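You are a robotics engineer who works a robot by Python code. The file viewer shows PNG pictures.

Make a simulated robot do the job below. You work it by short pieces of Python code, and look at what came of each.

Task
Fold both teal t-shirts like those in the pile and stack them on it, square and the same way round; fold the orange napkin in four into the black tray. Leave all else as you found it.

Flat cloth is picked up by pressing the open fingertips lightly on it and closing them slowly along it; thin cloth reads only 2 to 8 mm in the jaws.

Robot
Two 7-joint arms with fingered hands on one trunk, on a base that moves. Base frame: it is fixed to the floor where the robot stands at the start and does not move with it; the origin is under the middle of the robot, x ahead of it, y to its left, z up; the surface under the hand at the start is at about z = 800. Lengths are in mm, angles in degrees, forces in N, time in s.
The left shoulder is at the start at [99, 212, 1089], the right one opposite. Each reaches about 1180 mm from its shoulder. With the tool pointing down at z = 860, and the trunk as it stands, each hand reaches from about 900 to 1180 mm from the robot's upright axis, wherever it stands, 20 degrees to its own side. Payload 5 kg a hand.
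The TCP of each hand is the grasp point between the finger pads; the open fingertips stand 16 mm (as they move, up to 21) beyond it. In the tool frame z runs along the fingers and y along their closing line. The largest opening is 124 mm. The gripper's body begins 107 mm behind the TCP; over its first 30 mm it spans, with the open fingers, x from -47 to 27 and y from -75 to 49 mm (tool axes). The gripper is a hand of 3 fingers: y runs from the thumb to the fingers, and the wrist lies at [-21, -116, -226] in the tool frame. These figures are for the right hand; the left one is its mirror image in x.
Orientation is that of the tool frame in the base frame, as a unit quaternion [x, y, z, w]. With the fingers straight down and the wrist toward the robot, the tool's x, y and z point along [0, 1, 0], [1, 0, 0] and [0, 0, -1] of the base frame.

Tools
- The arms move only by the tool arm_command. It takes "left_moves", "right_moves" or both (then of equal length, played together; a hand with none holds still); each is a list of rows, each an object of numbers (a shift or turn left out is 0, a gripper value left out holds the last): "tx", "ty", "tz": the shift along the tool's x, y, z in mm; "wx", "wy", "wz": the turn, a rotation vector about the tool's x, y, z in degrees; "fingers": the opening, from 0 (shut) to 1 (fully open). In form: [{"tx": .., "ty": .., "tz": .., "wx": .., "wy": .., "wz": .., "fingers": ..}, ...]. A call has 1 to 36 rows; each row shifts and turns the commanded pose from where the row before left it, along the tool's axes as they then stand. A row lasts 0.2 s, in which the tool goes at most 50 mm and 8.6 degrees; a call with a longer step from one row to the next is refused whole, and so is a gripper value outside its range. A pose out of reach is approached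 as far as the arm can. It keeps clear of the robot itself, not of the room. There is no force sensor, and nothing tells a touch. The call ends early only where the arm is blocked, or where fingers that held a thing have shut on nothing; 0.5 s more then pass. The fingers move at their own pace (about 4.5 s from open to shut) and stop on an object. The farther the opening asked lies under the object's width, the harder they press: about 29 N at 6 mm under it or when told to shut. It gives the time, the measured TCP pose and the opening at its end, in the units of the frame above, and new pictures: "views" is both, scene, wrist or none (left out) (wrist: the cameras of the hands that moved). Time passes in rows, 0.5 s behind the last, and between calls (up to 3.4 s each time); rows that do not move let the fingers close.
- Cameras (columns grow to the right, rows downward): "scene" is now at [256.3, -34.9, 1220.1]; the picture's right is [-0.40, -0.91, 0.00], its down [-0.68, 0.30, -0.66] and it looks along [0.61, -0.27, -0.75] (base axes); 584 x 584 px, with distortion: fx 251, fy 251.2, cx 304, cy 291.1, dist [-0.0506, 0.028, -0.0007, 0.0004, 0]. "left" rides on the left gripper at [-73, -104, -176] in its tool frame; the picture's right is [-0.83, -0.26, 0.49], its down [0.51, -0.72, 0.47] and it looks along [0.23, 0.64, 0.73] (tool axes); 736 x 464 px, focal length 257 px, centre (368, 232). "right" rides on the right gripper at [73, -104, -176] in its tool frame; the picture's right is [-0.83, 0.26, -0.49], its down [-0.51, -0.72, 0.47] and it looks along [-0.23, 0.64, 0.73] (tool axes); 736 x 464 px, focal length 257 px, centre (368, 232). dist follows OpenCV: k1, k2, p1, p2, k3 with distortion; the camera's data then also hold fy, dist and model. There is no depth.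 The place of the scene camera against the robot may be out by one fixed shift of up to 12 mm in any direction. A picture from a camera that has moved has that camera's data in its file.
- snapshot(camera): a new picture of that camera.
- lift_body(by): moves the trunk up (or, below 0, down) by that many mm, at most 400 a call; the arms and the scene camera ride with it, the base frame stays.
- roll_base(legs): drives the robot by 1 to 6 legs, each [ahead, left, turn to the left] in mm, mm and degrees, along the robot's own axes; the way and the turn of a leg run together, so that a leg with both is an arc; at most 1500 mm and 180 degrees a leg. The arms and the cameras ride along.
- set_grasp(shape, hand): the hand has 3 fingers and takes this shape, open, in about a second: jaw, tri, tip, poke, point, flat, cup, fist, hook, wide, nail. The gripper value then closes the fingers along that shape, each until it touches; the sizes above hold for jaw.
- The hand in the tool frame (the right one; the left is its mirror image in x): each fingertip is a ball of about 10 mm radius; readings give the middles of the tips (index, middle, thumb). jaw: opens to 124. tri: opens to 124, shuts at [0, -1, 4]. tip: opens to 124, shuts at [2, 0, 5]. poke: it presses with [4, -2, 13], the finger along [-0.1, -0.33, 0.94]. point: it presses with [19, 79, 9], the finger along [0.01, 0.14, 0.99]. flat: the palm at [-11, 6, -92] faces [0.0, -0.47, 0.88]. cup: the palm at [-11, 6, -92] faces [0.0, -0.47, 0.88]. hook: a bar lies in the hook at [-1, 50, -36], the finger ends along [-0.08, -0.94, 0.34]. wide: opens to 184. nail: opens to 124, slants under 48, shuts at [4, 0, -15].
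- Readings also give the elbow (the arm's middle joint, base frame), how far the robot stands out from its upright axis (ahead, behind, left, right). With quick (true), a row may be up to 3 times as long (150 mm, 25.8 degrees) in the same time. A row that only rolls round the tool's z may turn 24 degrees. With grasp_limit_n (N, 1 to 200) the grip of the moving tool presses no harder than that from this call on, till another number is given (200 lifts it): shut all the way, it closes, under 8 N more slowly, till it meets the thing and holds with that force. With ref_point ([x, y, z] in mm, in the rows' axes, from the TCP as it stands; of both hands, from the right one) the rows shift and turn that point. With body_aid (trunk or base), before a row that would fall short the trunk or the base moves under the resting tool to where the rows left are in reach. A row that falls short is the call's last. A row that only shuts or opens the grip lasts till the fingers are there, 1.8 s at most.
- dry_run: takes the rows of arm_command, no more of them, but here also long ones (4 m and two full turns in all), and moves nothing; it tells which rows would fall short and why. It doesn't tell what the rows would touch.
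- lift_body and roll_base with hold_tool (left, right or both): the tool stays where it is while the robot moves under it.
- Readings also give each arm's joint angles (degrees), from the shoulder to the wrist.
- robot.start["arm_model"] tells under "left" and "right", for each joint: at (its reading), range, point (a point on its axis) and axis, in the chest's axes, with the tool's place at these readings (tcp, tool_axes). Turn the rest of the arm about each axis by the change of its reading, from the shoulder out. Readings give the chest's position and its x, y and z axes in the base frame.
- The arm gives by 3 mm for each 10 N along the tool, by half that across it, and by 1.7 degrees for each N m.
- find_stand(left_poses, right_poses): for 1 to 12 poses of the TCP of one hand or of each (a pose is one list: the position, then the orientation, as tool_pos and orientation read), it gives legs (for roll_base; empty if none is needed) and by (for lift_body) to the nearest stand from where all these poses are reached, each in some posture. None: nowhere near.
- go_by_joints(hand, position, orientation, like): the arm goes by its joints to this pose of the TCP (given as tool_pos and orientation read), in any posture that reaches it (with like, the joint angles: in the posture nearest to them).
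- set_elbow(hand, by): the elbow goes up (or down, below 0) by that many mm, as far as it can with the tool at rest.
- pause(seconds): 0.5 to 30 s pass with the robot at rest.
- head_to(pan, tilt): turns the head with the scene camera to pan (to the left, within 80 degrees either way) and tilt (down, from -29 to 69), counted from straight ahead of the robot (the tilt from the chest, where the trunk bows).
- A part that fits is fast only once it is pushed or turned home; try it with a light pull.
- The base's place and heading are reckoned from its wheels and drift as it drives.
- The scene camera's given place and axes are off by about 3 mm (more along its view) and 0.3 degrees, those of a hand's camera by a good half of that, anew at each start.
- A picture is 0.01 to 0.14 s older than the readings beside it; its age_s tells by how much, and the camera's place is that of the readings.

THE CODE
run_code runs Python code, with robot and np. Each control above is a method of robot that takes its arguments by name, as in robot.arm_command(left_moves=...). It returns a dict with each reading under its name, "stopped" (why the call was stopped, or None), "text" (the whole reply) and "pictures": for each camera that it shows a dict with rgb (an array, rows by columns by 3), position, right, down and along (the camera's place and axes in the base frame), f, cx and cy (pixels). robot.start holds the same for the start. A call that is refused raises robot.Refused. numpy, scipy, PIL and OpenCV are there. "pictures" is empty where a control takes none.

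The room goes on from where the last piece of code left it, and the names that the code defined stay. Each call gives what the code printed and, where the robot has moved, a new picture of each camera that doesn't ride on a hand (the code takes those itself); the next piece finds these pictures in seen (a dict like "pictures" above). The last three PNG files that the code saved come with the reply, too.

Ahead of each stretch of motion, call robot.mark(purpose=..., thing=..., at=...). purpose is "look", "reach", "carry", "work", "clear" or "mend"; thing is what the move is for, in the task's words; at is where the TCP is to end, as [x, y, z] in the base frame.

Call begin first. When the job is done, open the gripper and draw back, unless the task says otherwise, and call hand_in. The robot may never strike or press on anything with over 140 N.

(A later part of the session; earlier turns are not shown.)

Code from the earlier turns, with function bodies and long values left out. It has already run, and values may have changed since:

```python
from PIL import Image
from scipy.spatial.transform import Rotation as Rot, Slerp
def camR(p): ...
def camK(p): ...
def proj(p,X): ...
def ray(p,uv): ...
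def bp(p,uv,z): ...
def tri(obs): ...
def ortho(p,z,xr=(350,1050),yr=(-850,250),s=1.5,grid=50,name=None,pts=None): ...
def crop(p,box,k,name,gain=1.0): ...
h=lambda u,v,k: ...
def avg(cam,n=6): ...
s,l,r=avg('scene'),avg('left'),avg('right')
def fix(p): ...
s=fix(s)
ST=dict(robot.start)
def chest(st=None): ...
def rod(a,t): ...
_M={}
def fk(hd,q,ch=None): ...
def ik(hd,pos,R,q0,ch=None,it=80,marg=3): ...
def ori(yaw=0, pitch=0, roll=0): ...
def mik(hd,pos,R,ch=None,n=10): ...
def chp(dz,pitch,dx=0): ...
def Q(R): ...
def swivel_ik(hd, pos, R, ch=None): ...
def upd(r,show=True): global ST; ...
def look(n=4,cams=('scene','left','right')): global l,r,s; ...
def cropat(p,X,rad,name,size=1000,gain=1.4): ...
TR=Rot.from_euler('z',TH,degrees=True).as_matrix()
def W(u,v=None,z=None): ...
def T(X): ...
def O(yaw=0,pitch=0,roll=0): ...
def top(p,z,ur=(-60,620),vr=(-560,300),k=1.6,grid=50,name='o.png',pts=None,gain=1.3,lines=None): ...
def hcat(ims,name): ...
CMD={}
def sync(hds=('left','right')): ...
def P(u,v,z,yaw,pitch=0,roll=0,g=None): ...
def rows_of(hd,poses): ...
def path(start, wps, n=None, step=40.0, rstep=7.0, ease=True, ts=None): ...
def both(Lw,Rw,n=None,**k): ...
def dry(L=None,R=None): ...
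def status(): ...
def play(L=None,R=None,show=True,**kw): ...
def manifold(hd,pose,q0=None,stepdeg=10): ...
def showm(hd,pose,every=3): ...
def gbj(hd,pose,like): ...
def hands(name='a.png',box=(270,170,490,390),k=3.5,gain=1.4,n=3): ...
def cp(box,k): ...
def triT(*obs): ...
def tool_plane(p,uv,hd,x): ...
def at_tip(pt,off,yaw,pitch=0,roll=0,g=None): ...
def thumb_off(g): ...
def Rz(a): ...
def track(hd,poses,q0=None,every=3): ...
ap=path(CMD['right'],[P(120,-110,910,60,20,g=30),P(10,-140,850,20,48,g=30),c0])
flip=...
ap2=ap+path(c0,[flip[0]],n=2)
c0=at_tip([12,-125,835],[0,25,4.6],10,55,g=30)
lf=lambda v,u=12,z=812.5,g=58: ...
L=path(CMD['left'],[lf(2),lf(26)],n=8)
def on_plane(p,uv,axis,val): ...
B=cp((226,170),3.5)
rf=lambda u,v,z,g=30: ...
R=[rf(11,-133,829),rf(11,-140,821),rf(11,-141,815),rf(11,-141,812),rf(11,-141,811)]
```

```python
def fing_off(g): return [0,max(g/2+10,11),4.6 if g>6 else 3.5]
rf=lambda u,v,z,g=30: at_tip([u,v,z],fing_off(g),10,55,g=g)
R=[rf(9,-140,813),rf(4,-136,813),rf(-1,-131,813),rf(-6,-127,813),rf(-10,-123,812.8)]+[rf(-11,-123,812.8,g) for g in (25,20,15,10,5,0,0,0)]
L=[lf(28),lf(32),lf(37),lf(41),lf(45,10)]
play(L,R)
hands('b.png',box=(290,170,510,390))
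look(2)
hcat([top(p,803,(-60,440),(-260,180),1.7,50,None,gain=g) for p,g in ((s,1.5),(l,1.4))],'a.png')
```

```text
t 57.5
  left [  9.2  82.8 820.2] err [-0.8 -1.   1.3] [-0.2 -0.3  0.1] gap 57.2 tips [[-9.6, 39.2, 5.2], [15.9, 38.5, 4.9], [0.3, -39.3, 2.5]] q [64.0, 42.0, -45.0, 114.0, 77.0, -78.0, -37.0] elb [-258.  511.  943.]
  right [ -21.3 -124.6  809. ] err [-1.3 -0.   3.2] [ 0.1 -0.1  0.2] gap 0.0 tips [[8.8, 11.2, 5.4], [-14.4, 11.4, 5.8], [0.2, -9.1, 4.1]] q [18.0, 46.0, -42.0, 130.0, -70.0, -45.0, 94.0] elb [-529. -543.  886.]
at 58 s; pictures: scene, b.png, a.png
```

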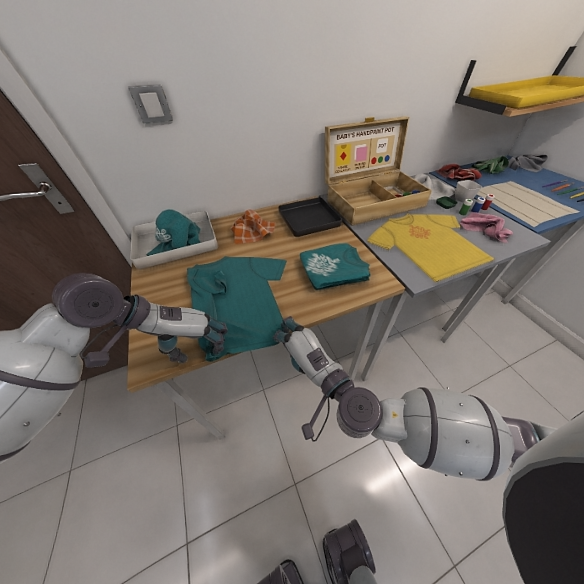

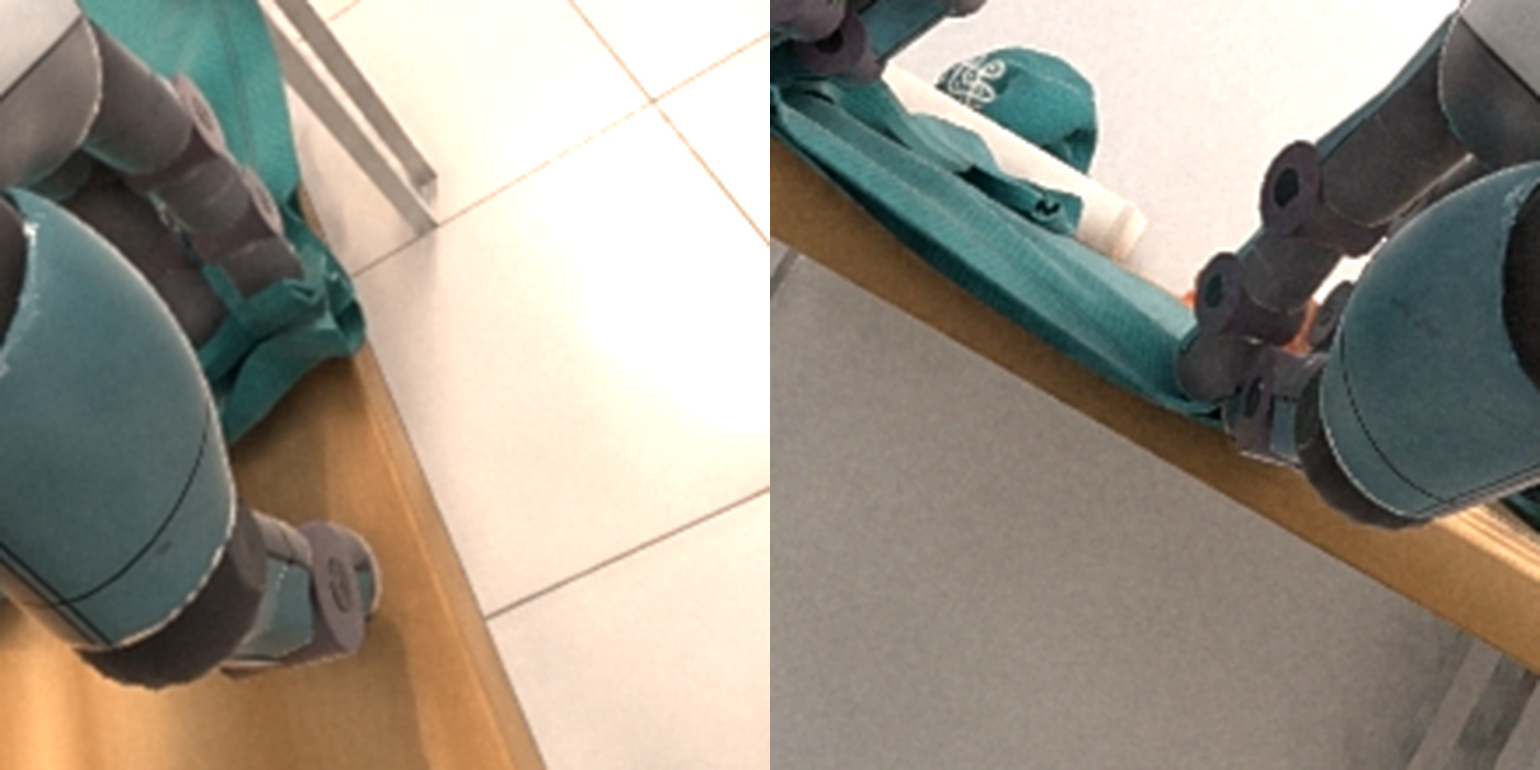

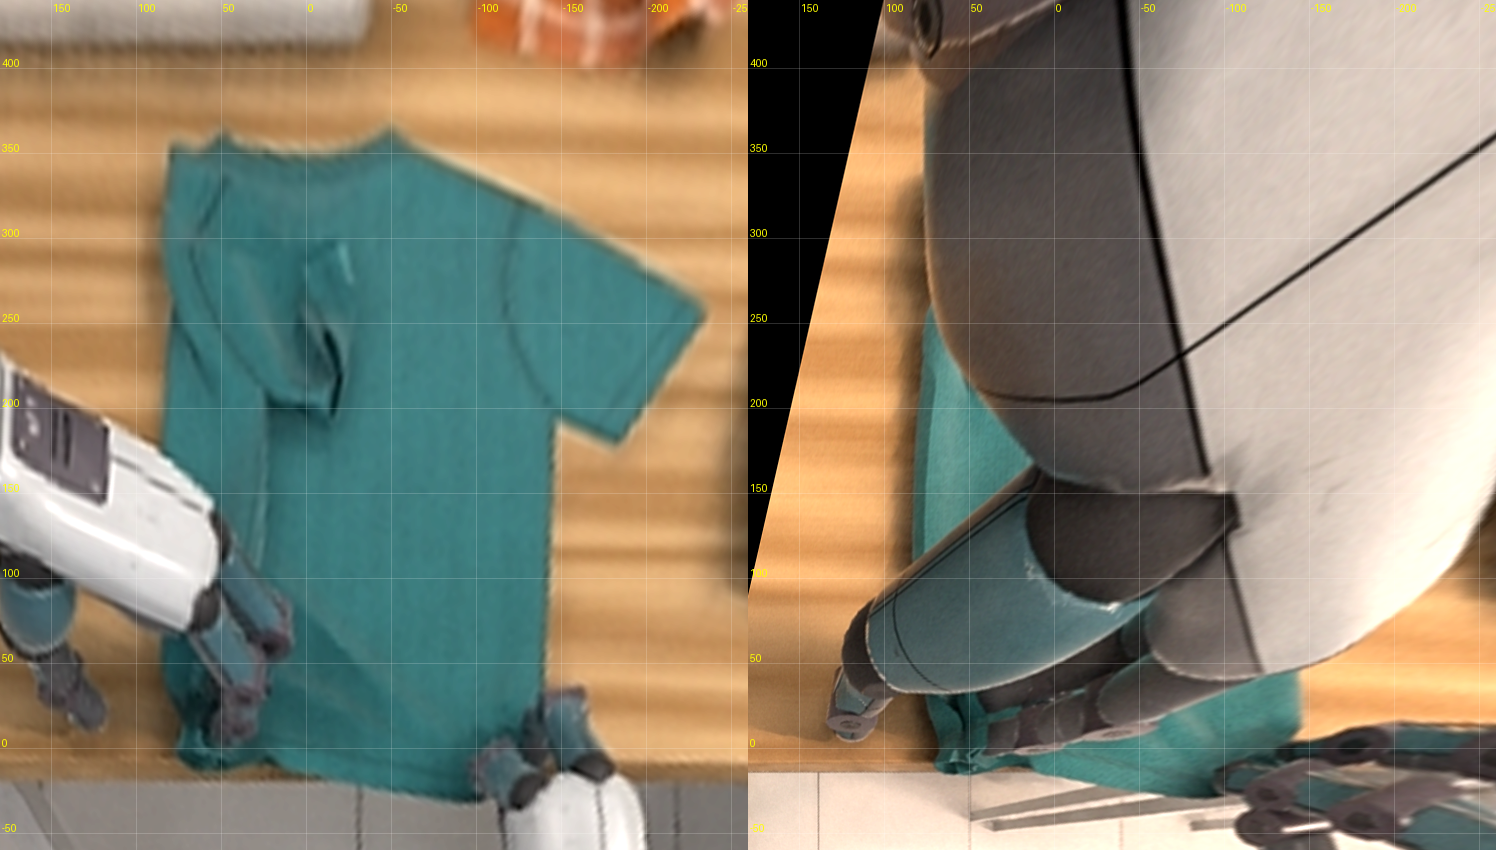

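```python
look(4)
crop(r,(310,220,420,330),8,'a.png',2.3)
cropat(l,W(-15,-125,805),60,'b.png',gain=1.6,size=800)
cropat(s,W(-15,-125,805),60,'c.png',gain=2.0,size=700)
print(robot.snapshot(camera='right')['text'])
```

```text
b.png (295, 97, 395, 197) 8.0
c.png (256, 307, 310, 361) 12.962962962962964
taken
at 58 s; pictures: a.png, b.png, c.png
```

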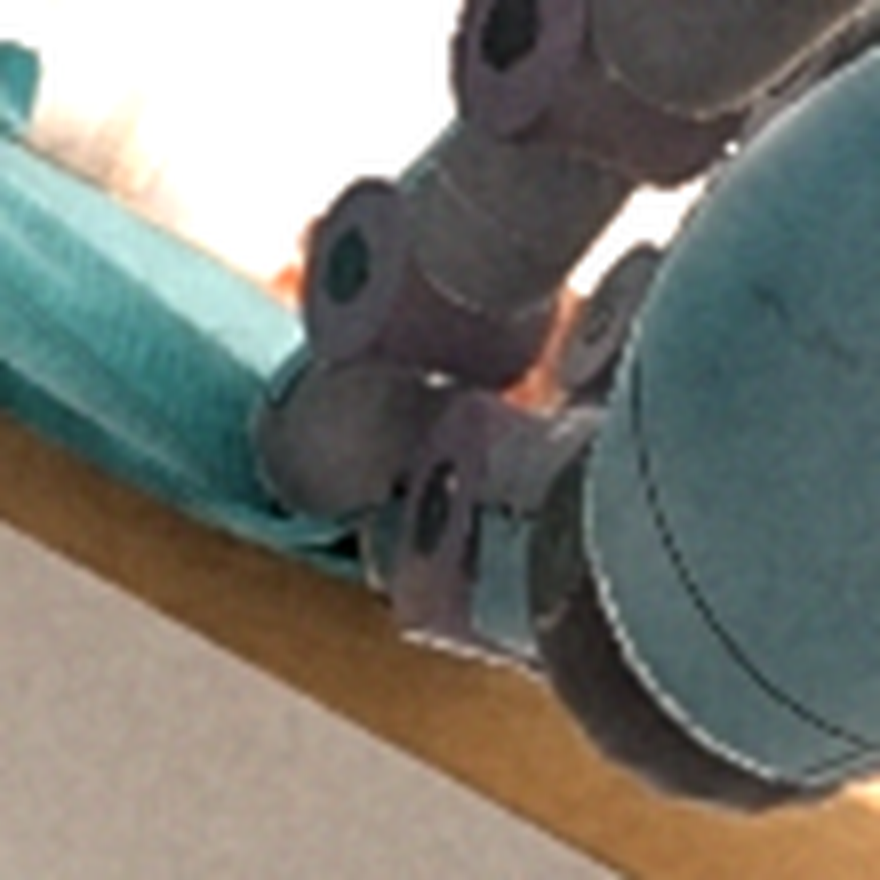

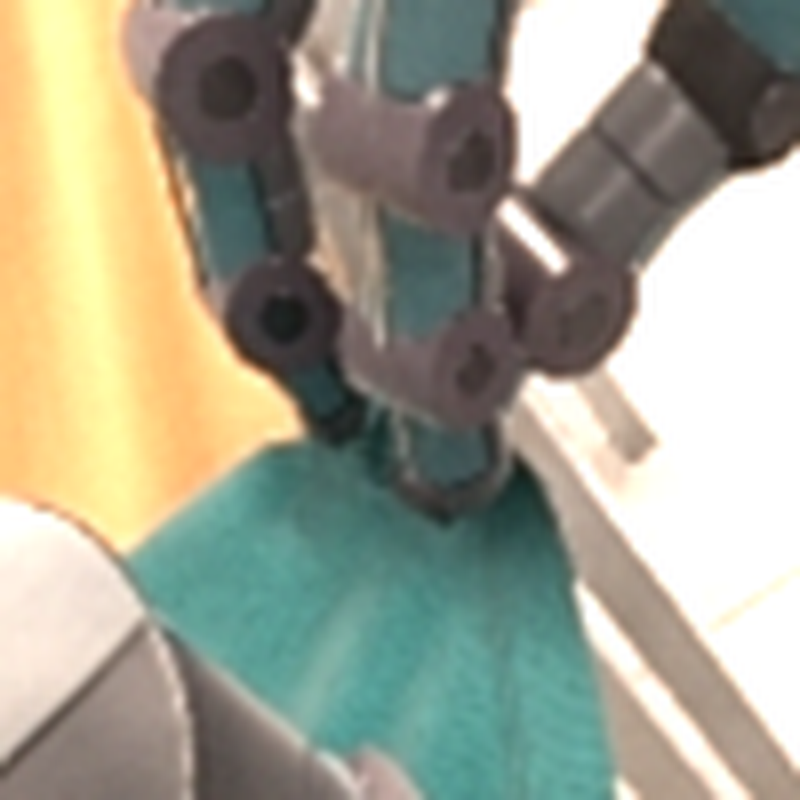

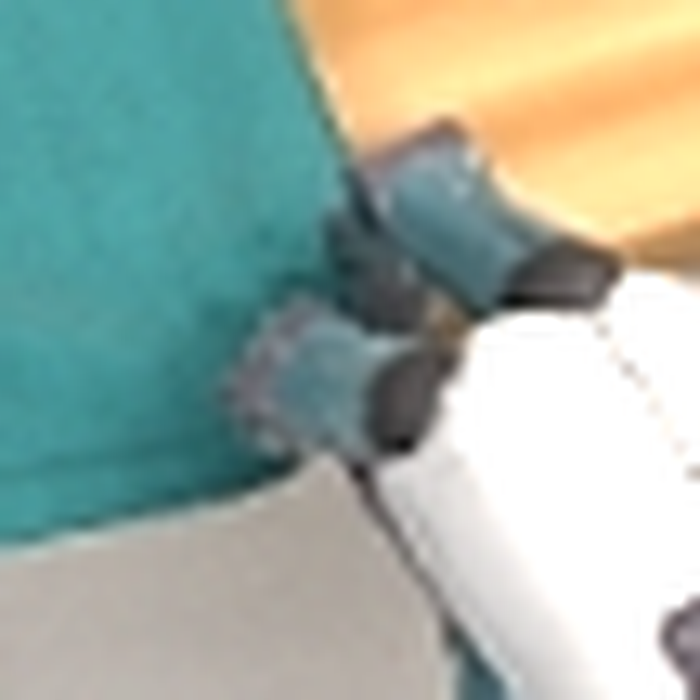

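```python
robot.mark(purpose='mend',thing='unroll the left hem corner of the teal t-shirt',at=W(lf(100,10)[0]).round().tolist())
p0,Rm,_=CMD['right']
R=[(p0+np.array([0,0,dz]),Rm,0) for dz in (3,6,7)]
L=[lf(45,10)]*2+[lf(v,10,812) for v in (50,57,64,71,78,85)]
play(L,R)
hands('b.png',box=(290,170,510,390))
look(2)
hcat([top(p,803,(-60,440),(-260,180),1.7,50,None,gain=g) for p,g in ((s,1.5),(l,1.4))],'a.png')
```

```text
t 60.5
  left [ 10.1 122.3 819.7] err [ 0.1 -1.5  1.3] [-0.2 -0.2  0.1] gap 57.5 tips [[-7.9, 38.3, 5.2], [15.8, 37.4, 5.1], [0.3, -39.3, 2.5]] q [62.0, 46.0, -43.0, 114.0, 80.0, -78.0, -41.0] elb [-278.  535.  955.]
  right [ -20.3 -124.4  813.3] err [-0.3  0.1  0.5] [0.2 0.2 0.2] gap 0.0 tips [[14.6, 3.8, 3.9], [-14.4, 11.4, 5.8], [-0.2, 0.8, 1.1]] q [18.0, 46.0, -42.0, 131.0, -68.0, -45.0, 93.0] elb [-528. -544.  886.]
at 60 s; pictures: scene, b.png, a.png
```

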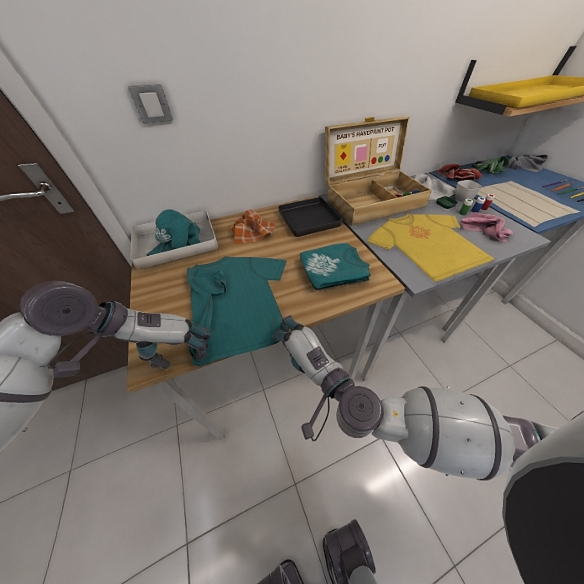

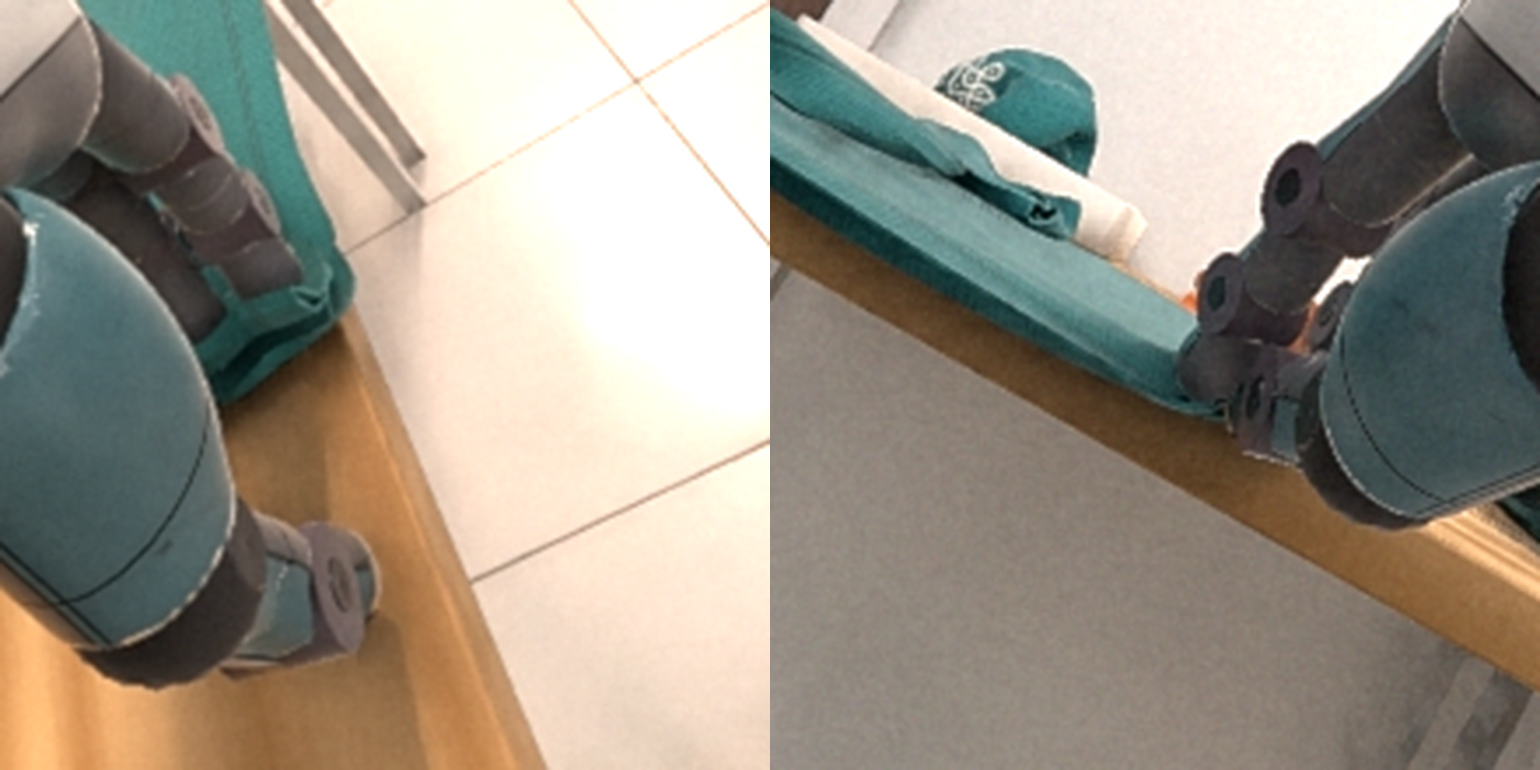

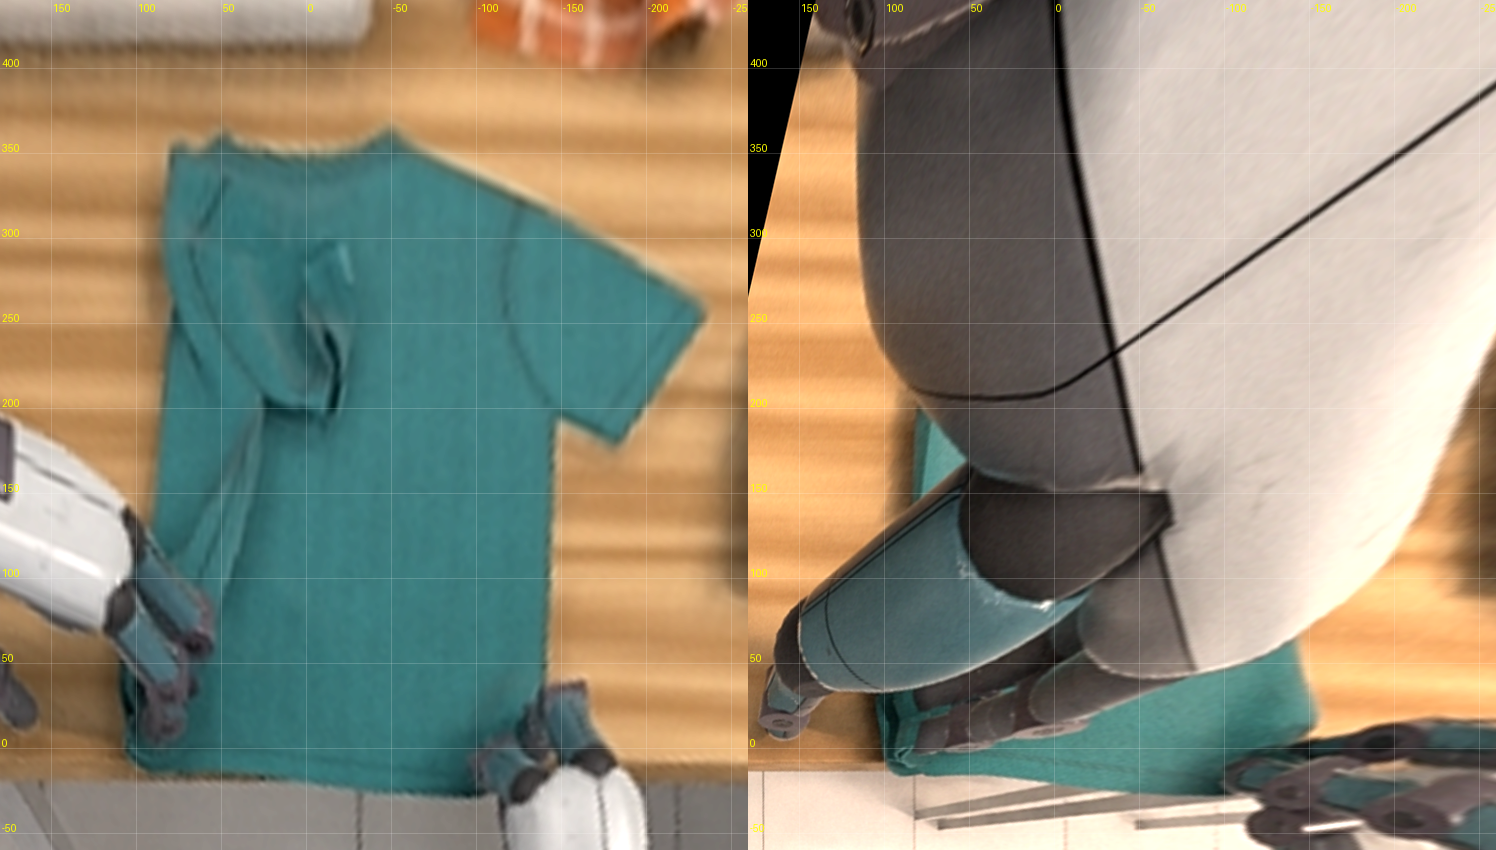

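```python
L=[lf(v,10,812) for v in (90,98,106,114,122,129,135,139)]
play(L)
hands('b.png',box=(290,170,510,390))
look(2)
hcat([top(p,803,(-60,440),(-260,220),1.7,50,None,gain=g) for p,g in ((s,1.5),(l,1.4))],'a.png')
```

```text
t 62.4
  left [  9.9 176.8 819.1] err [-0.1 -1.   0.7] [-0.2 -0.3  0.1] gap 57.9 tips [[-8.2, 39.5, 5.0], [15.8, 38.7, 5.7], [0.3, -39.3, 2.5]] q [60.0, 51.0, -40.0, 114.0, 84.0, -77.0, -46.0] elb [-304.  566.  974.]
  right [ -20.3 -124.3  813.3] err [-0.3  0.2  0.5] [0.1 0.1 0.1] gap 0.0 tips [[15.2, 3.1, 3.9], [-14.4, 11.4, 5.8], [-0.2, 0.8, 1.1]] q [18.0, 46.0, -42.0, 131.0, -68.0, -45.0, 93.0] elb [-528. -544.  886.]
at 63 s; pictures: scene, b.png, a.png
```

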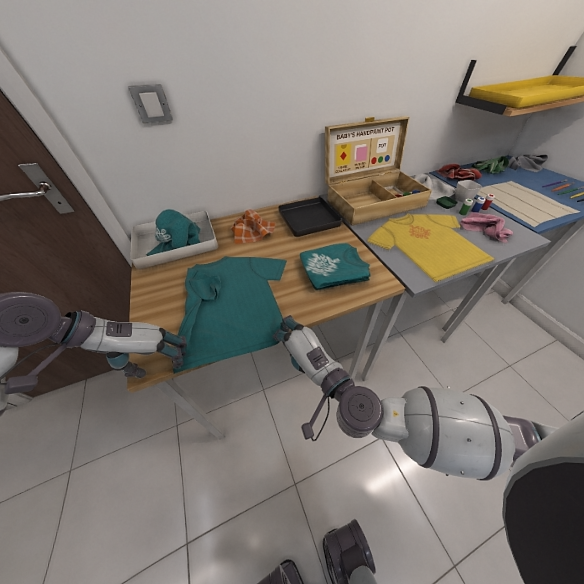

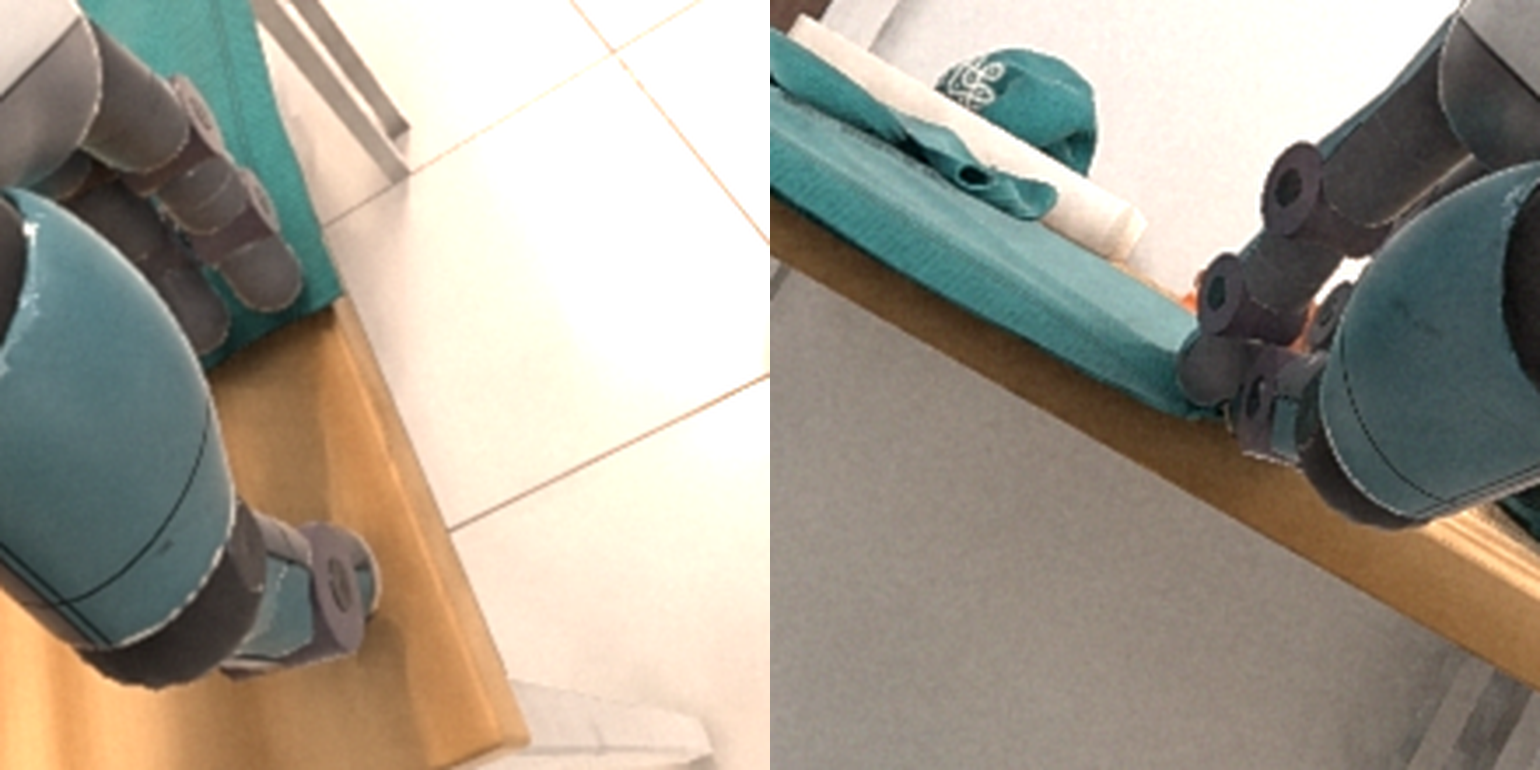

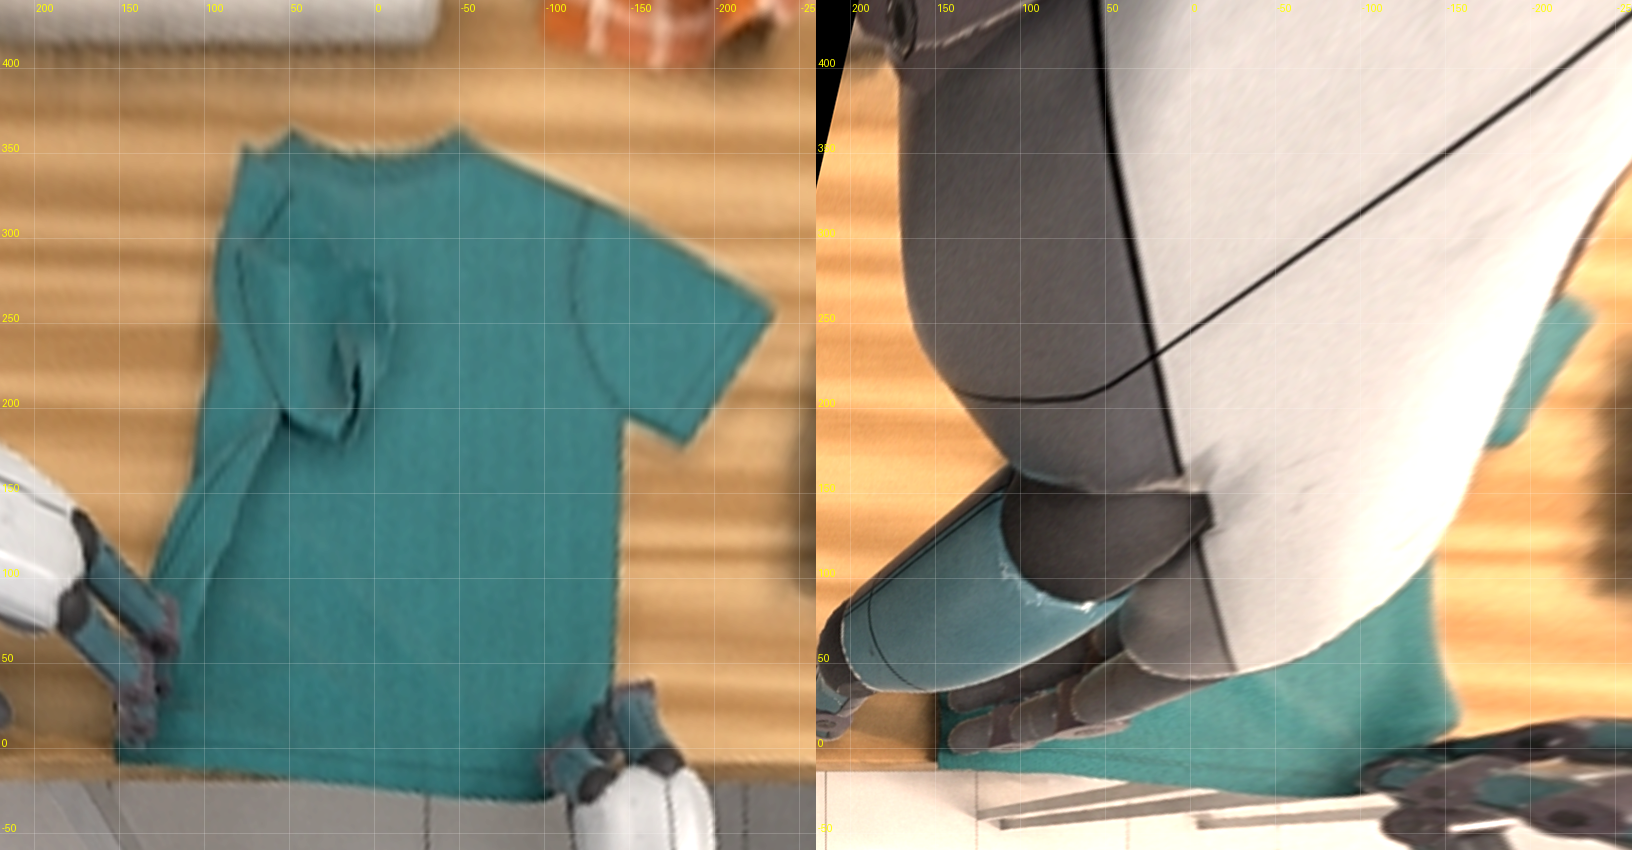

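```python
lc=lambda u,v,z,g=30: at_tip([u,v,z],fing_off(g),-10,55,g=g)
robot.mark(purpose='reach',thing='left hem corner of the teal t-shirt',at=W(lc(8,133,812)[0]).round().tolist())
L=path(CMD['left'],[at_tip([10,140,828],[0,39,5],-88,0,g=30),at_tip([0,138,850],[0,25,5],-50,28,g=30),lc(4,134,838),lc(7,133,822)])
fl=[(np.array([-20,92+50*np.cos(a),808+42*np.sin(a)+8*a/np.pi]),ori(-10,55)@Rz(170*a/np.pi),0) for a in np.linspace(0,np.pi,14)]
dry(L=L+fl)
play(L)
hands('b.png',box=(290,170,510,390))
look(2)
top(s,803,(-60,440),(-260,220),1.7,50,'a.png',gain=1.5);
```

```text
left_moves 32 max 15.3 13.1
every row is in reach
left fingertips at the last pose, as now bent (base frame): [[374.0, -88.0, 781.0], [371.0, -111.0, 784.0], [417.0, -93.0, 846.0]]
t 66.8
  left [-10.7 135.3 804.5] err [ 0.1 -0.9  0.3] [ 0.2 -0.1 -0.1] gap 30.1 tips [[-7.8, 25.0, 4.4], [16.4, 23.7, 4.1], [0.0, -26.2, 4.6]] q [-0.0, 7.0, -6.0, 129.0, 13.0, -8.0, -10.0] elb [-691.  264.  797.]
  right [ -19.9 -124.6  813.2] err [ 0.1 -0.   0.4] [0.1 0.1 0.1] gap 0.0 tips [[15.2, 3.1, 3.9], [-14.4, 11.4, 5.8], [-0.2, 0.8, 1.1]] q [18.0, 46.0, -42.0, 131.0, -68.0, -45.0, 93.0] elb [-528. -543.  887.]
at 67 s; pictures: scene, b.png, a.png
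```

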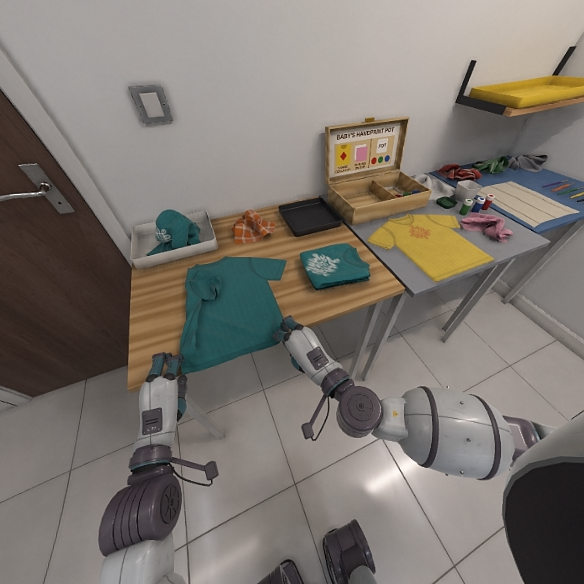

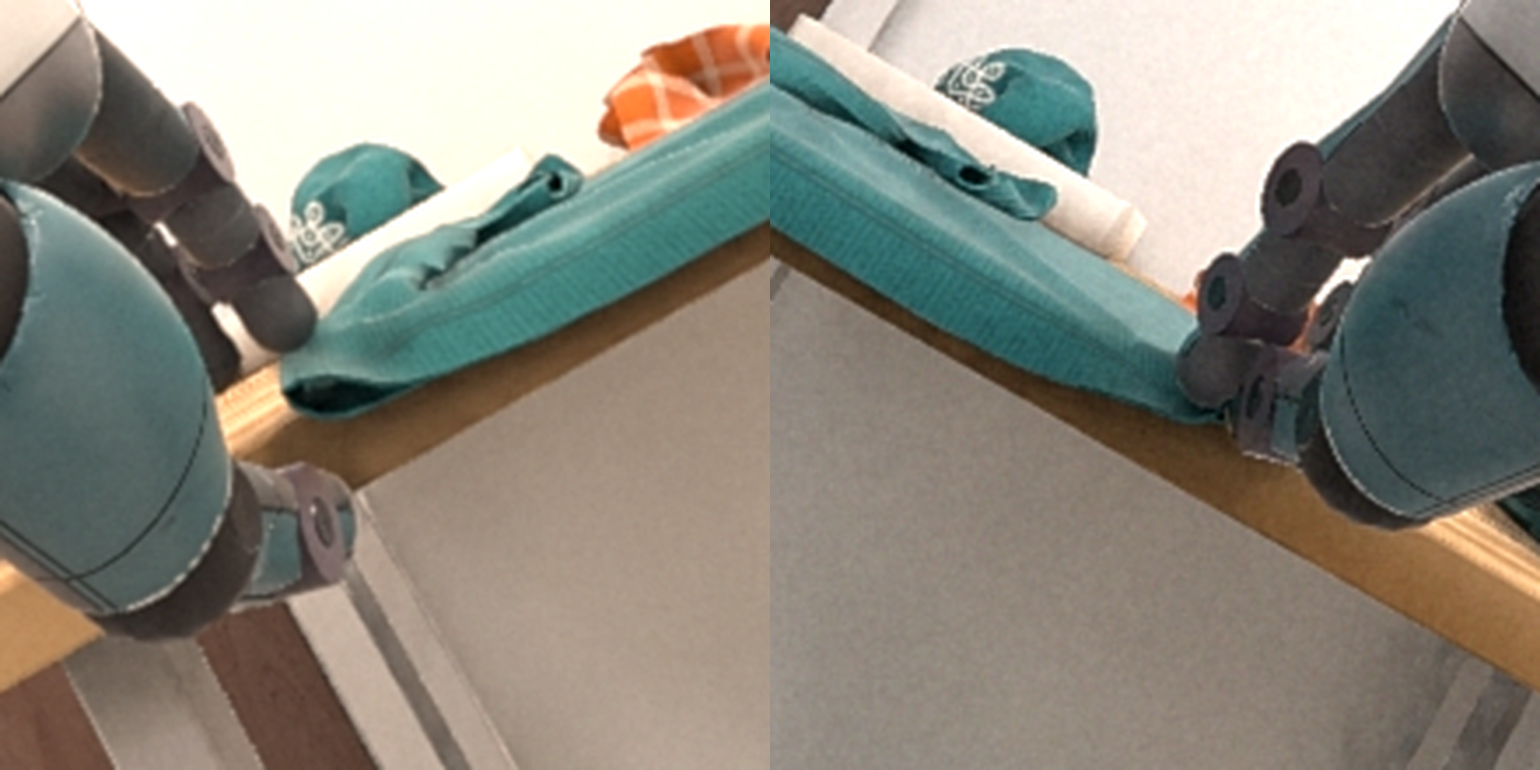

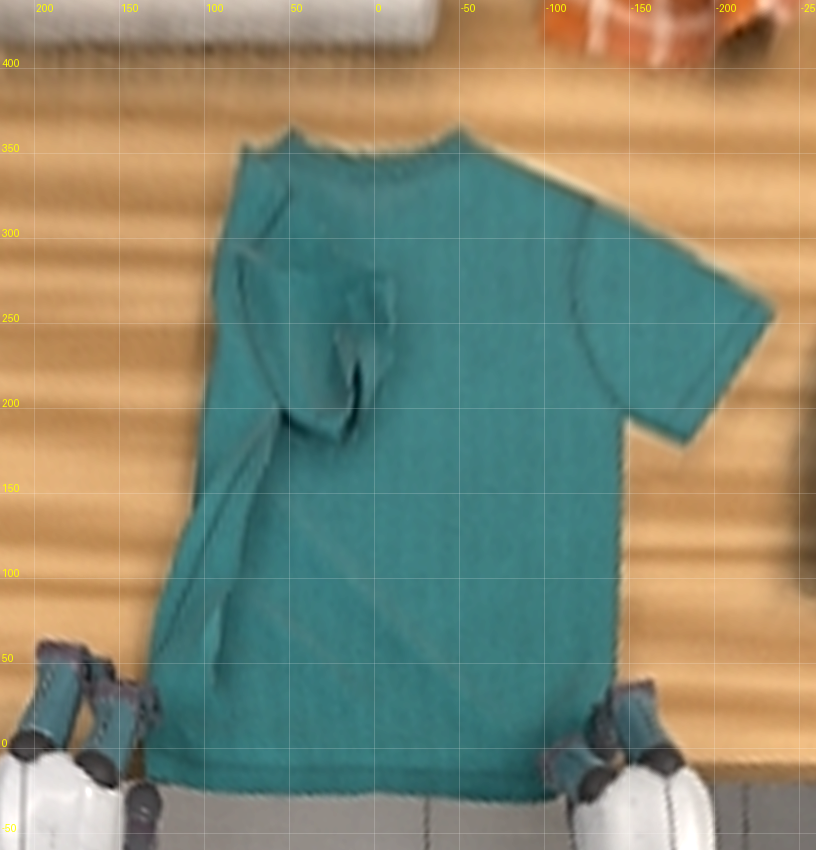

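```python
A=cp((290,170),3.5)
print(on_plane(l,A(283,372),0,-16),on_plane(l,A(320,418),0,-16),on_plane(l,A(230,455),0,-5))
L=[lc(3,126,824),lc(0,122,820),lc(-1,122,815),lc(-2,123,812.5),lc(-6,127,812),lc(-10,131,812)]+[lc(-12,133,812,g) for g in (25,20,15,10,5,0,0,0)]
play(L,grasp_limit_n=10)
hands('b.png',box=(290,170,510,390))
look(2)
top(s,803,(-60,440),(-260,220),1.7,50,'a.png',gain=1.5);
```

```text
[-16.  127.5 810.7] [-16.  125.3 797.5] [ -5.  150.4 799.3]
t 70.0
  left [-21.4 133.3 806.3] err [-0.4 -1.2  1.3] [ 0.  -0.2 -0.1] gap 0.0 tips [[-8.2, 3.2, 4.8], [16.6, 5.8, 5.0], [0.9, -9.6, 4.6]] q [-2.0, 7.0, -6.0, 130.0, 13.0, -8.0, -10.0] elb [-701.  263.  802.]
  right [ -20.2 -124.6  813.3] err [-0.2 -0.   0.5] [0.1 0.1 0.1] gap 0.0 tips [[15.2, 3.1, 3.9], [-14.4, 11.4, 5.8], [-0.2, 0.8, 1.1]] q [18.0, 46.0, -42.0, 131.0, -68.0, -45.0, 93.0] elb [-528. -543.  887.]
at 70 s; pictures: scene, b.png, a.png
```

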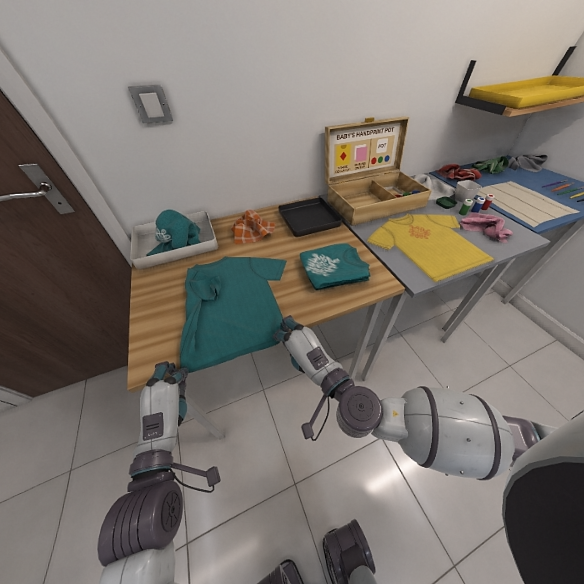

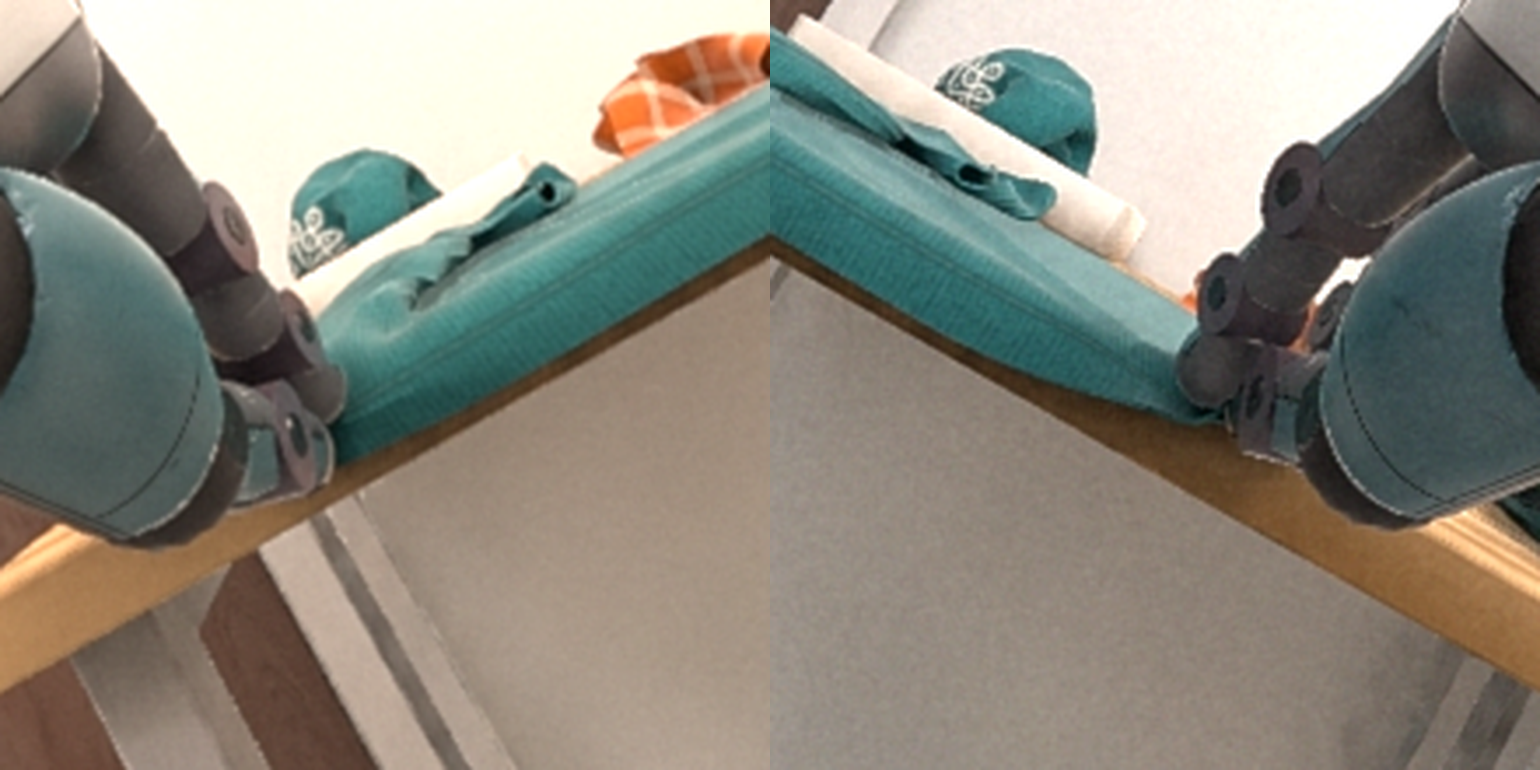

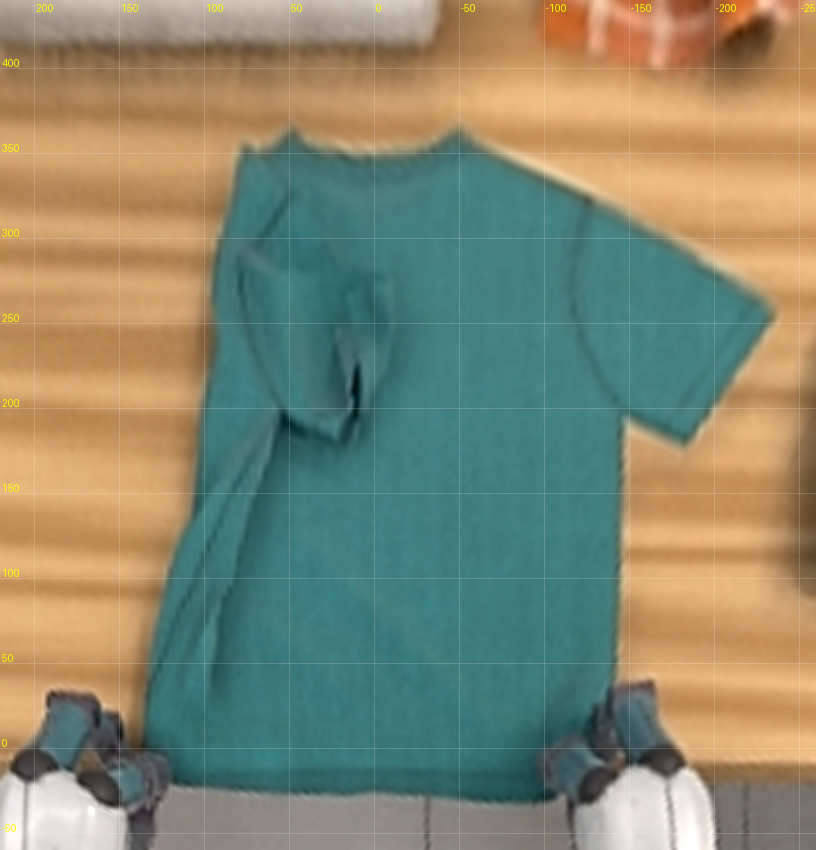

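```python
p0,Rm,_=CMD['left']
play([(p0+np.array([0,0,dz]),Rm,0) for dz in (4,9,13)])
look(3)
crop(l,(330,230,440,340),8,'a.png',1.8)
cropat(r,W(-15,125,805),60,'b.png',gain=2.2,size=700)
```

```text
t 71.2
  left [-21.  133.8 818.4] err [ 0.  -0.8  0.4] [ 0.2 -0.1 -0.1] gap 0.0 tips [[-9.1, 5.5, 4.4], [15.9, 3.3, 4.9], [1.2, -6.9, 4.0]] q [-2.0, 6.0, -5.0, 131.0, 13.0, -9.0, -10.0] elb [-700.  262.  801.]
  right [ -20.  -124.5  813.2] err [0.  0.1 0.4] [0.1 0.1 0.1] gap 0.0 tips [[15.2, 3.1, 3.9], [-14.4, 11.4, 5.8], [-0.2, 0.8, 1.1]] q [18.0, 46.0, -42.0, 131.0, -68.0, -45.0, 93.0] elb [-528. -543.  887.]
b.png (29, 79, 149, 199) 5.833333333333333
at 73 s; pictures: scene, a.png, b.png
```

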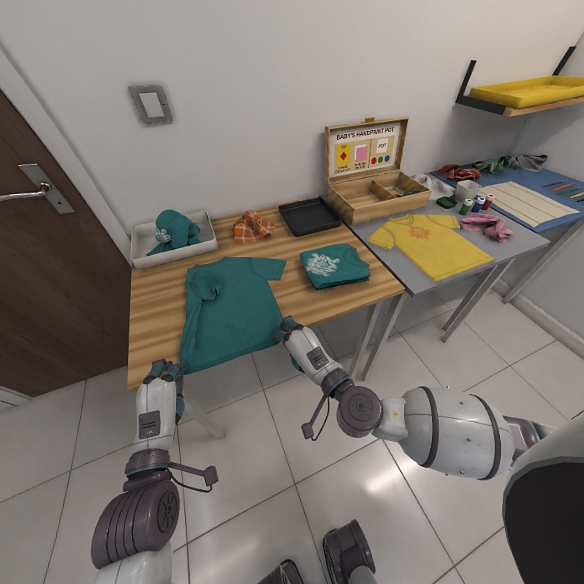

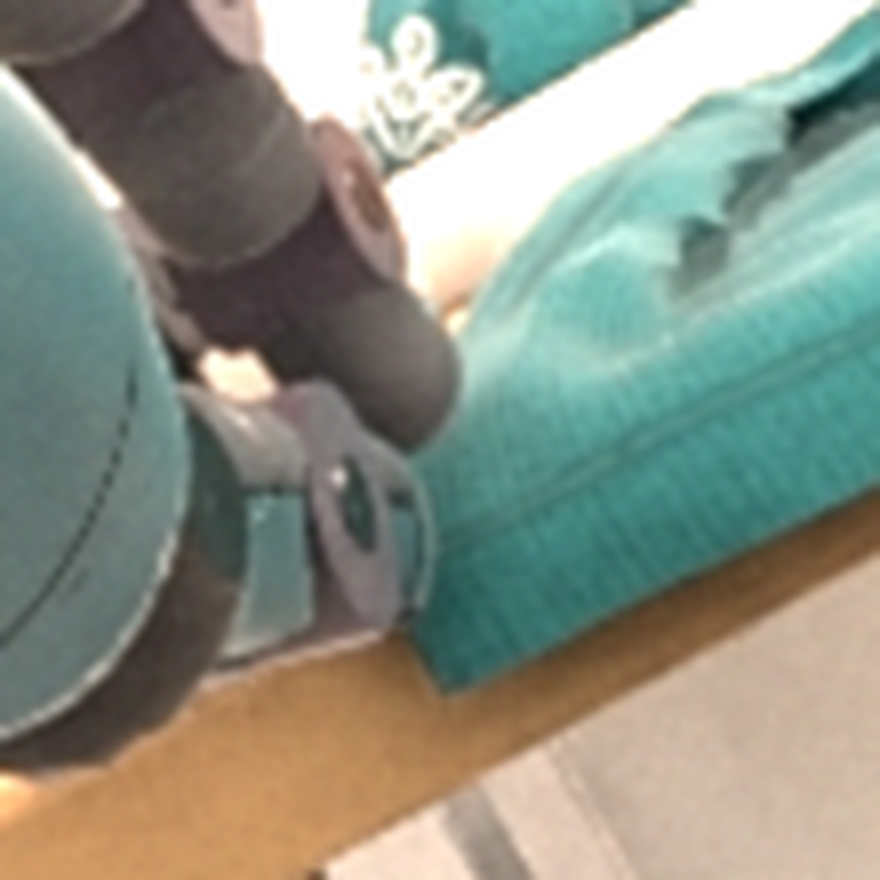

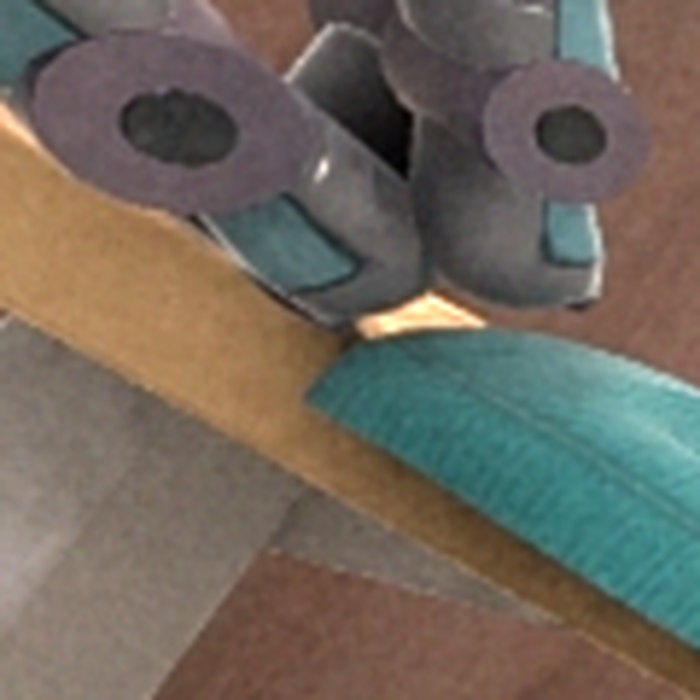

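```python
A=cp((330,230),8);B=cp((29,79),5.8333)
print('corner',triT((l,A(445,692)),(r,B(305,400))))
print('stitch end',triT((l,A(435,555)),(r,B(385,343))))
def edge_line(obs):
    # line parallel to v: intersect view planes in the (u,z) plane
    M=[];b=[]
    for p,uv in obs:
        c=T(p['position']);d=TR.T@ray(p,uv);n=np.array([-d[2],d[0]]);n/=np.linalg.norm(n);M.append(n);b.append(n@c[[0,2]])
    return np.linalg.lstsq(np.array(M),np.array(b),rcond=None)[0].round(1)
for uv in (A(600,728),A(860,560)): print('lower edge L',on_plane(l,uv,0,-6),on_plane(l,uv,0,-3))
print('hem L',on_plane(l,A(860,492),0,-18))
for uv in (B(20,312),B(300,472)): print('lower edge R',on_plane(r,uv,0,-6),on_plane(r,uv,0,-3))
print(T(l['position']),T(r['position']))
hcat([Image.fromarray(l['rgb']),Image.fromarray(r['rgb'])],'b.png')
```

```text
corner (array([ -7.9, 134.4, 791.5]), [4.6, 5.2])
stitch end (array([-10.2, 127.8, 804.4]), [3.9, 4.4])
lower edge L [ -6.  122.3 776. ] [ -3.  122.6 775.2]
lower edge L [ -6.  89. 778.] [ -3.   88.9 777.3]
hem L [-18.   85.9 786.8]
lower edge R [ -6.  172.  786.4] [ -3.  175.5 785.9]
lower edge R [ -6.  130.2 786.1] [ -3.  133.1 785.5]
[-234.85366254   97.51142082  833.5       ] [-233.58387711  -89.35106242  829.6       ]
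at 73 s; pictures: b.png
```

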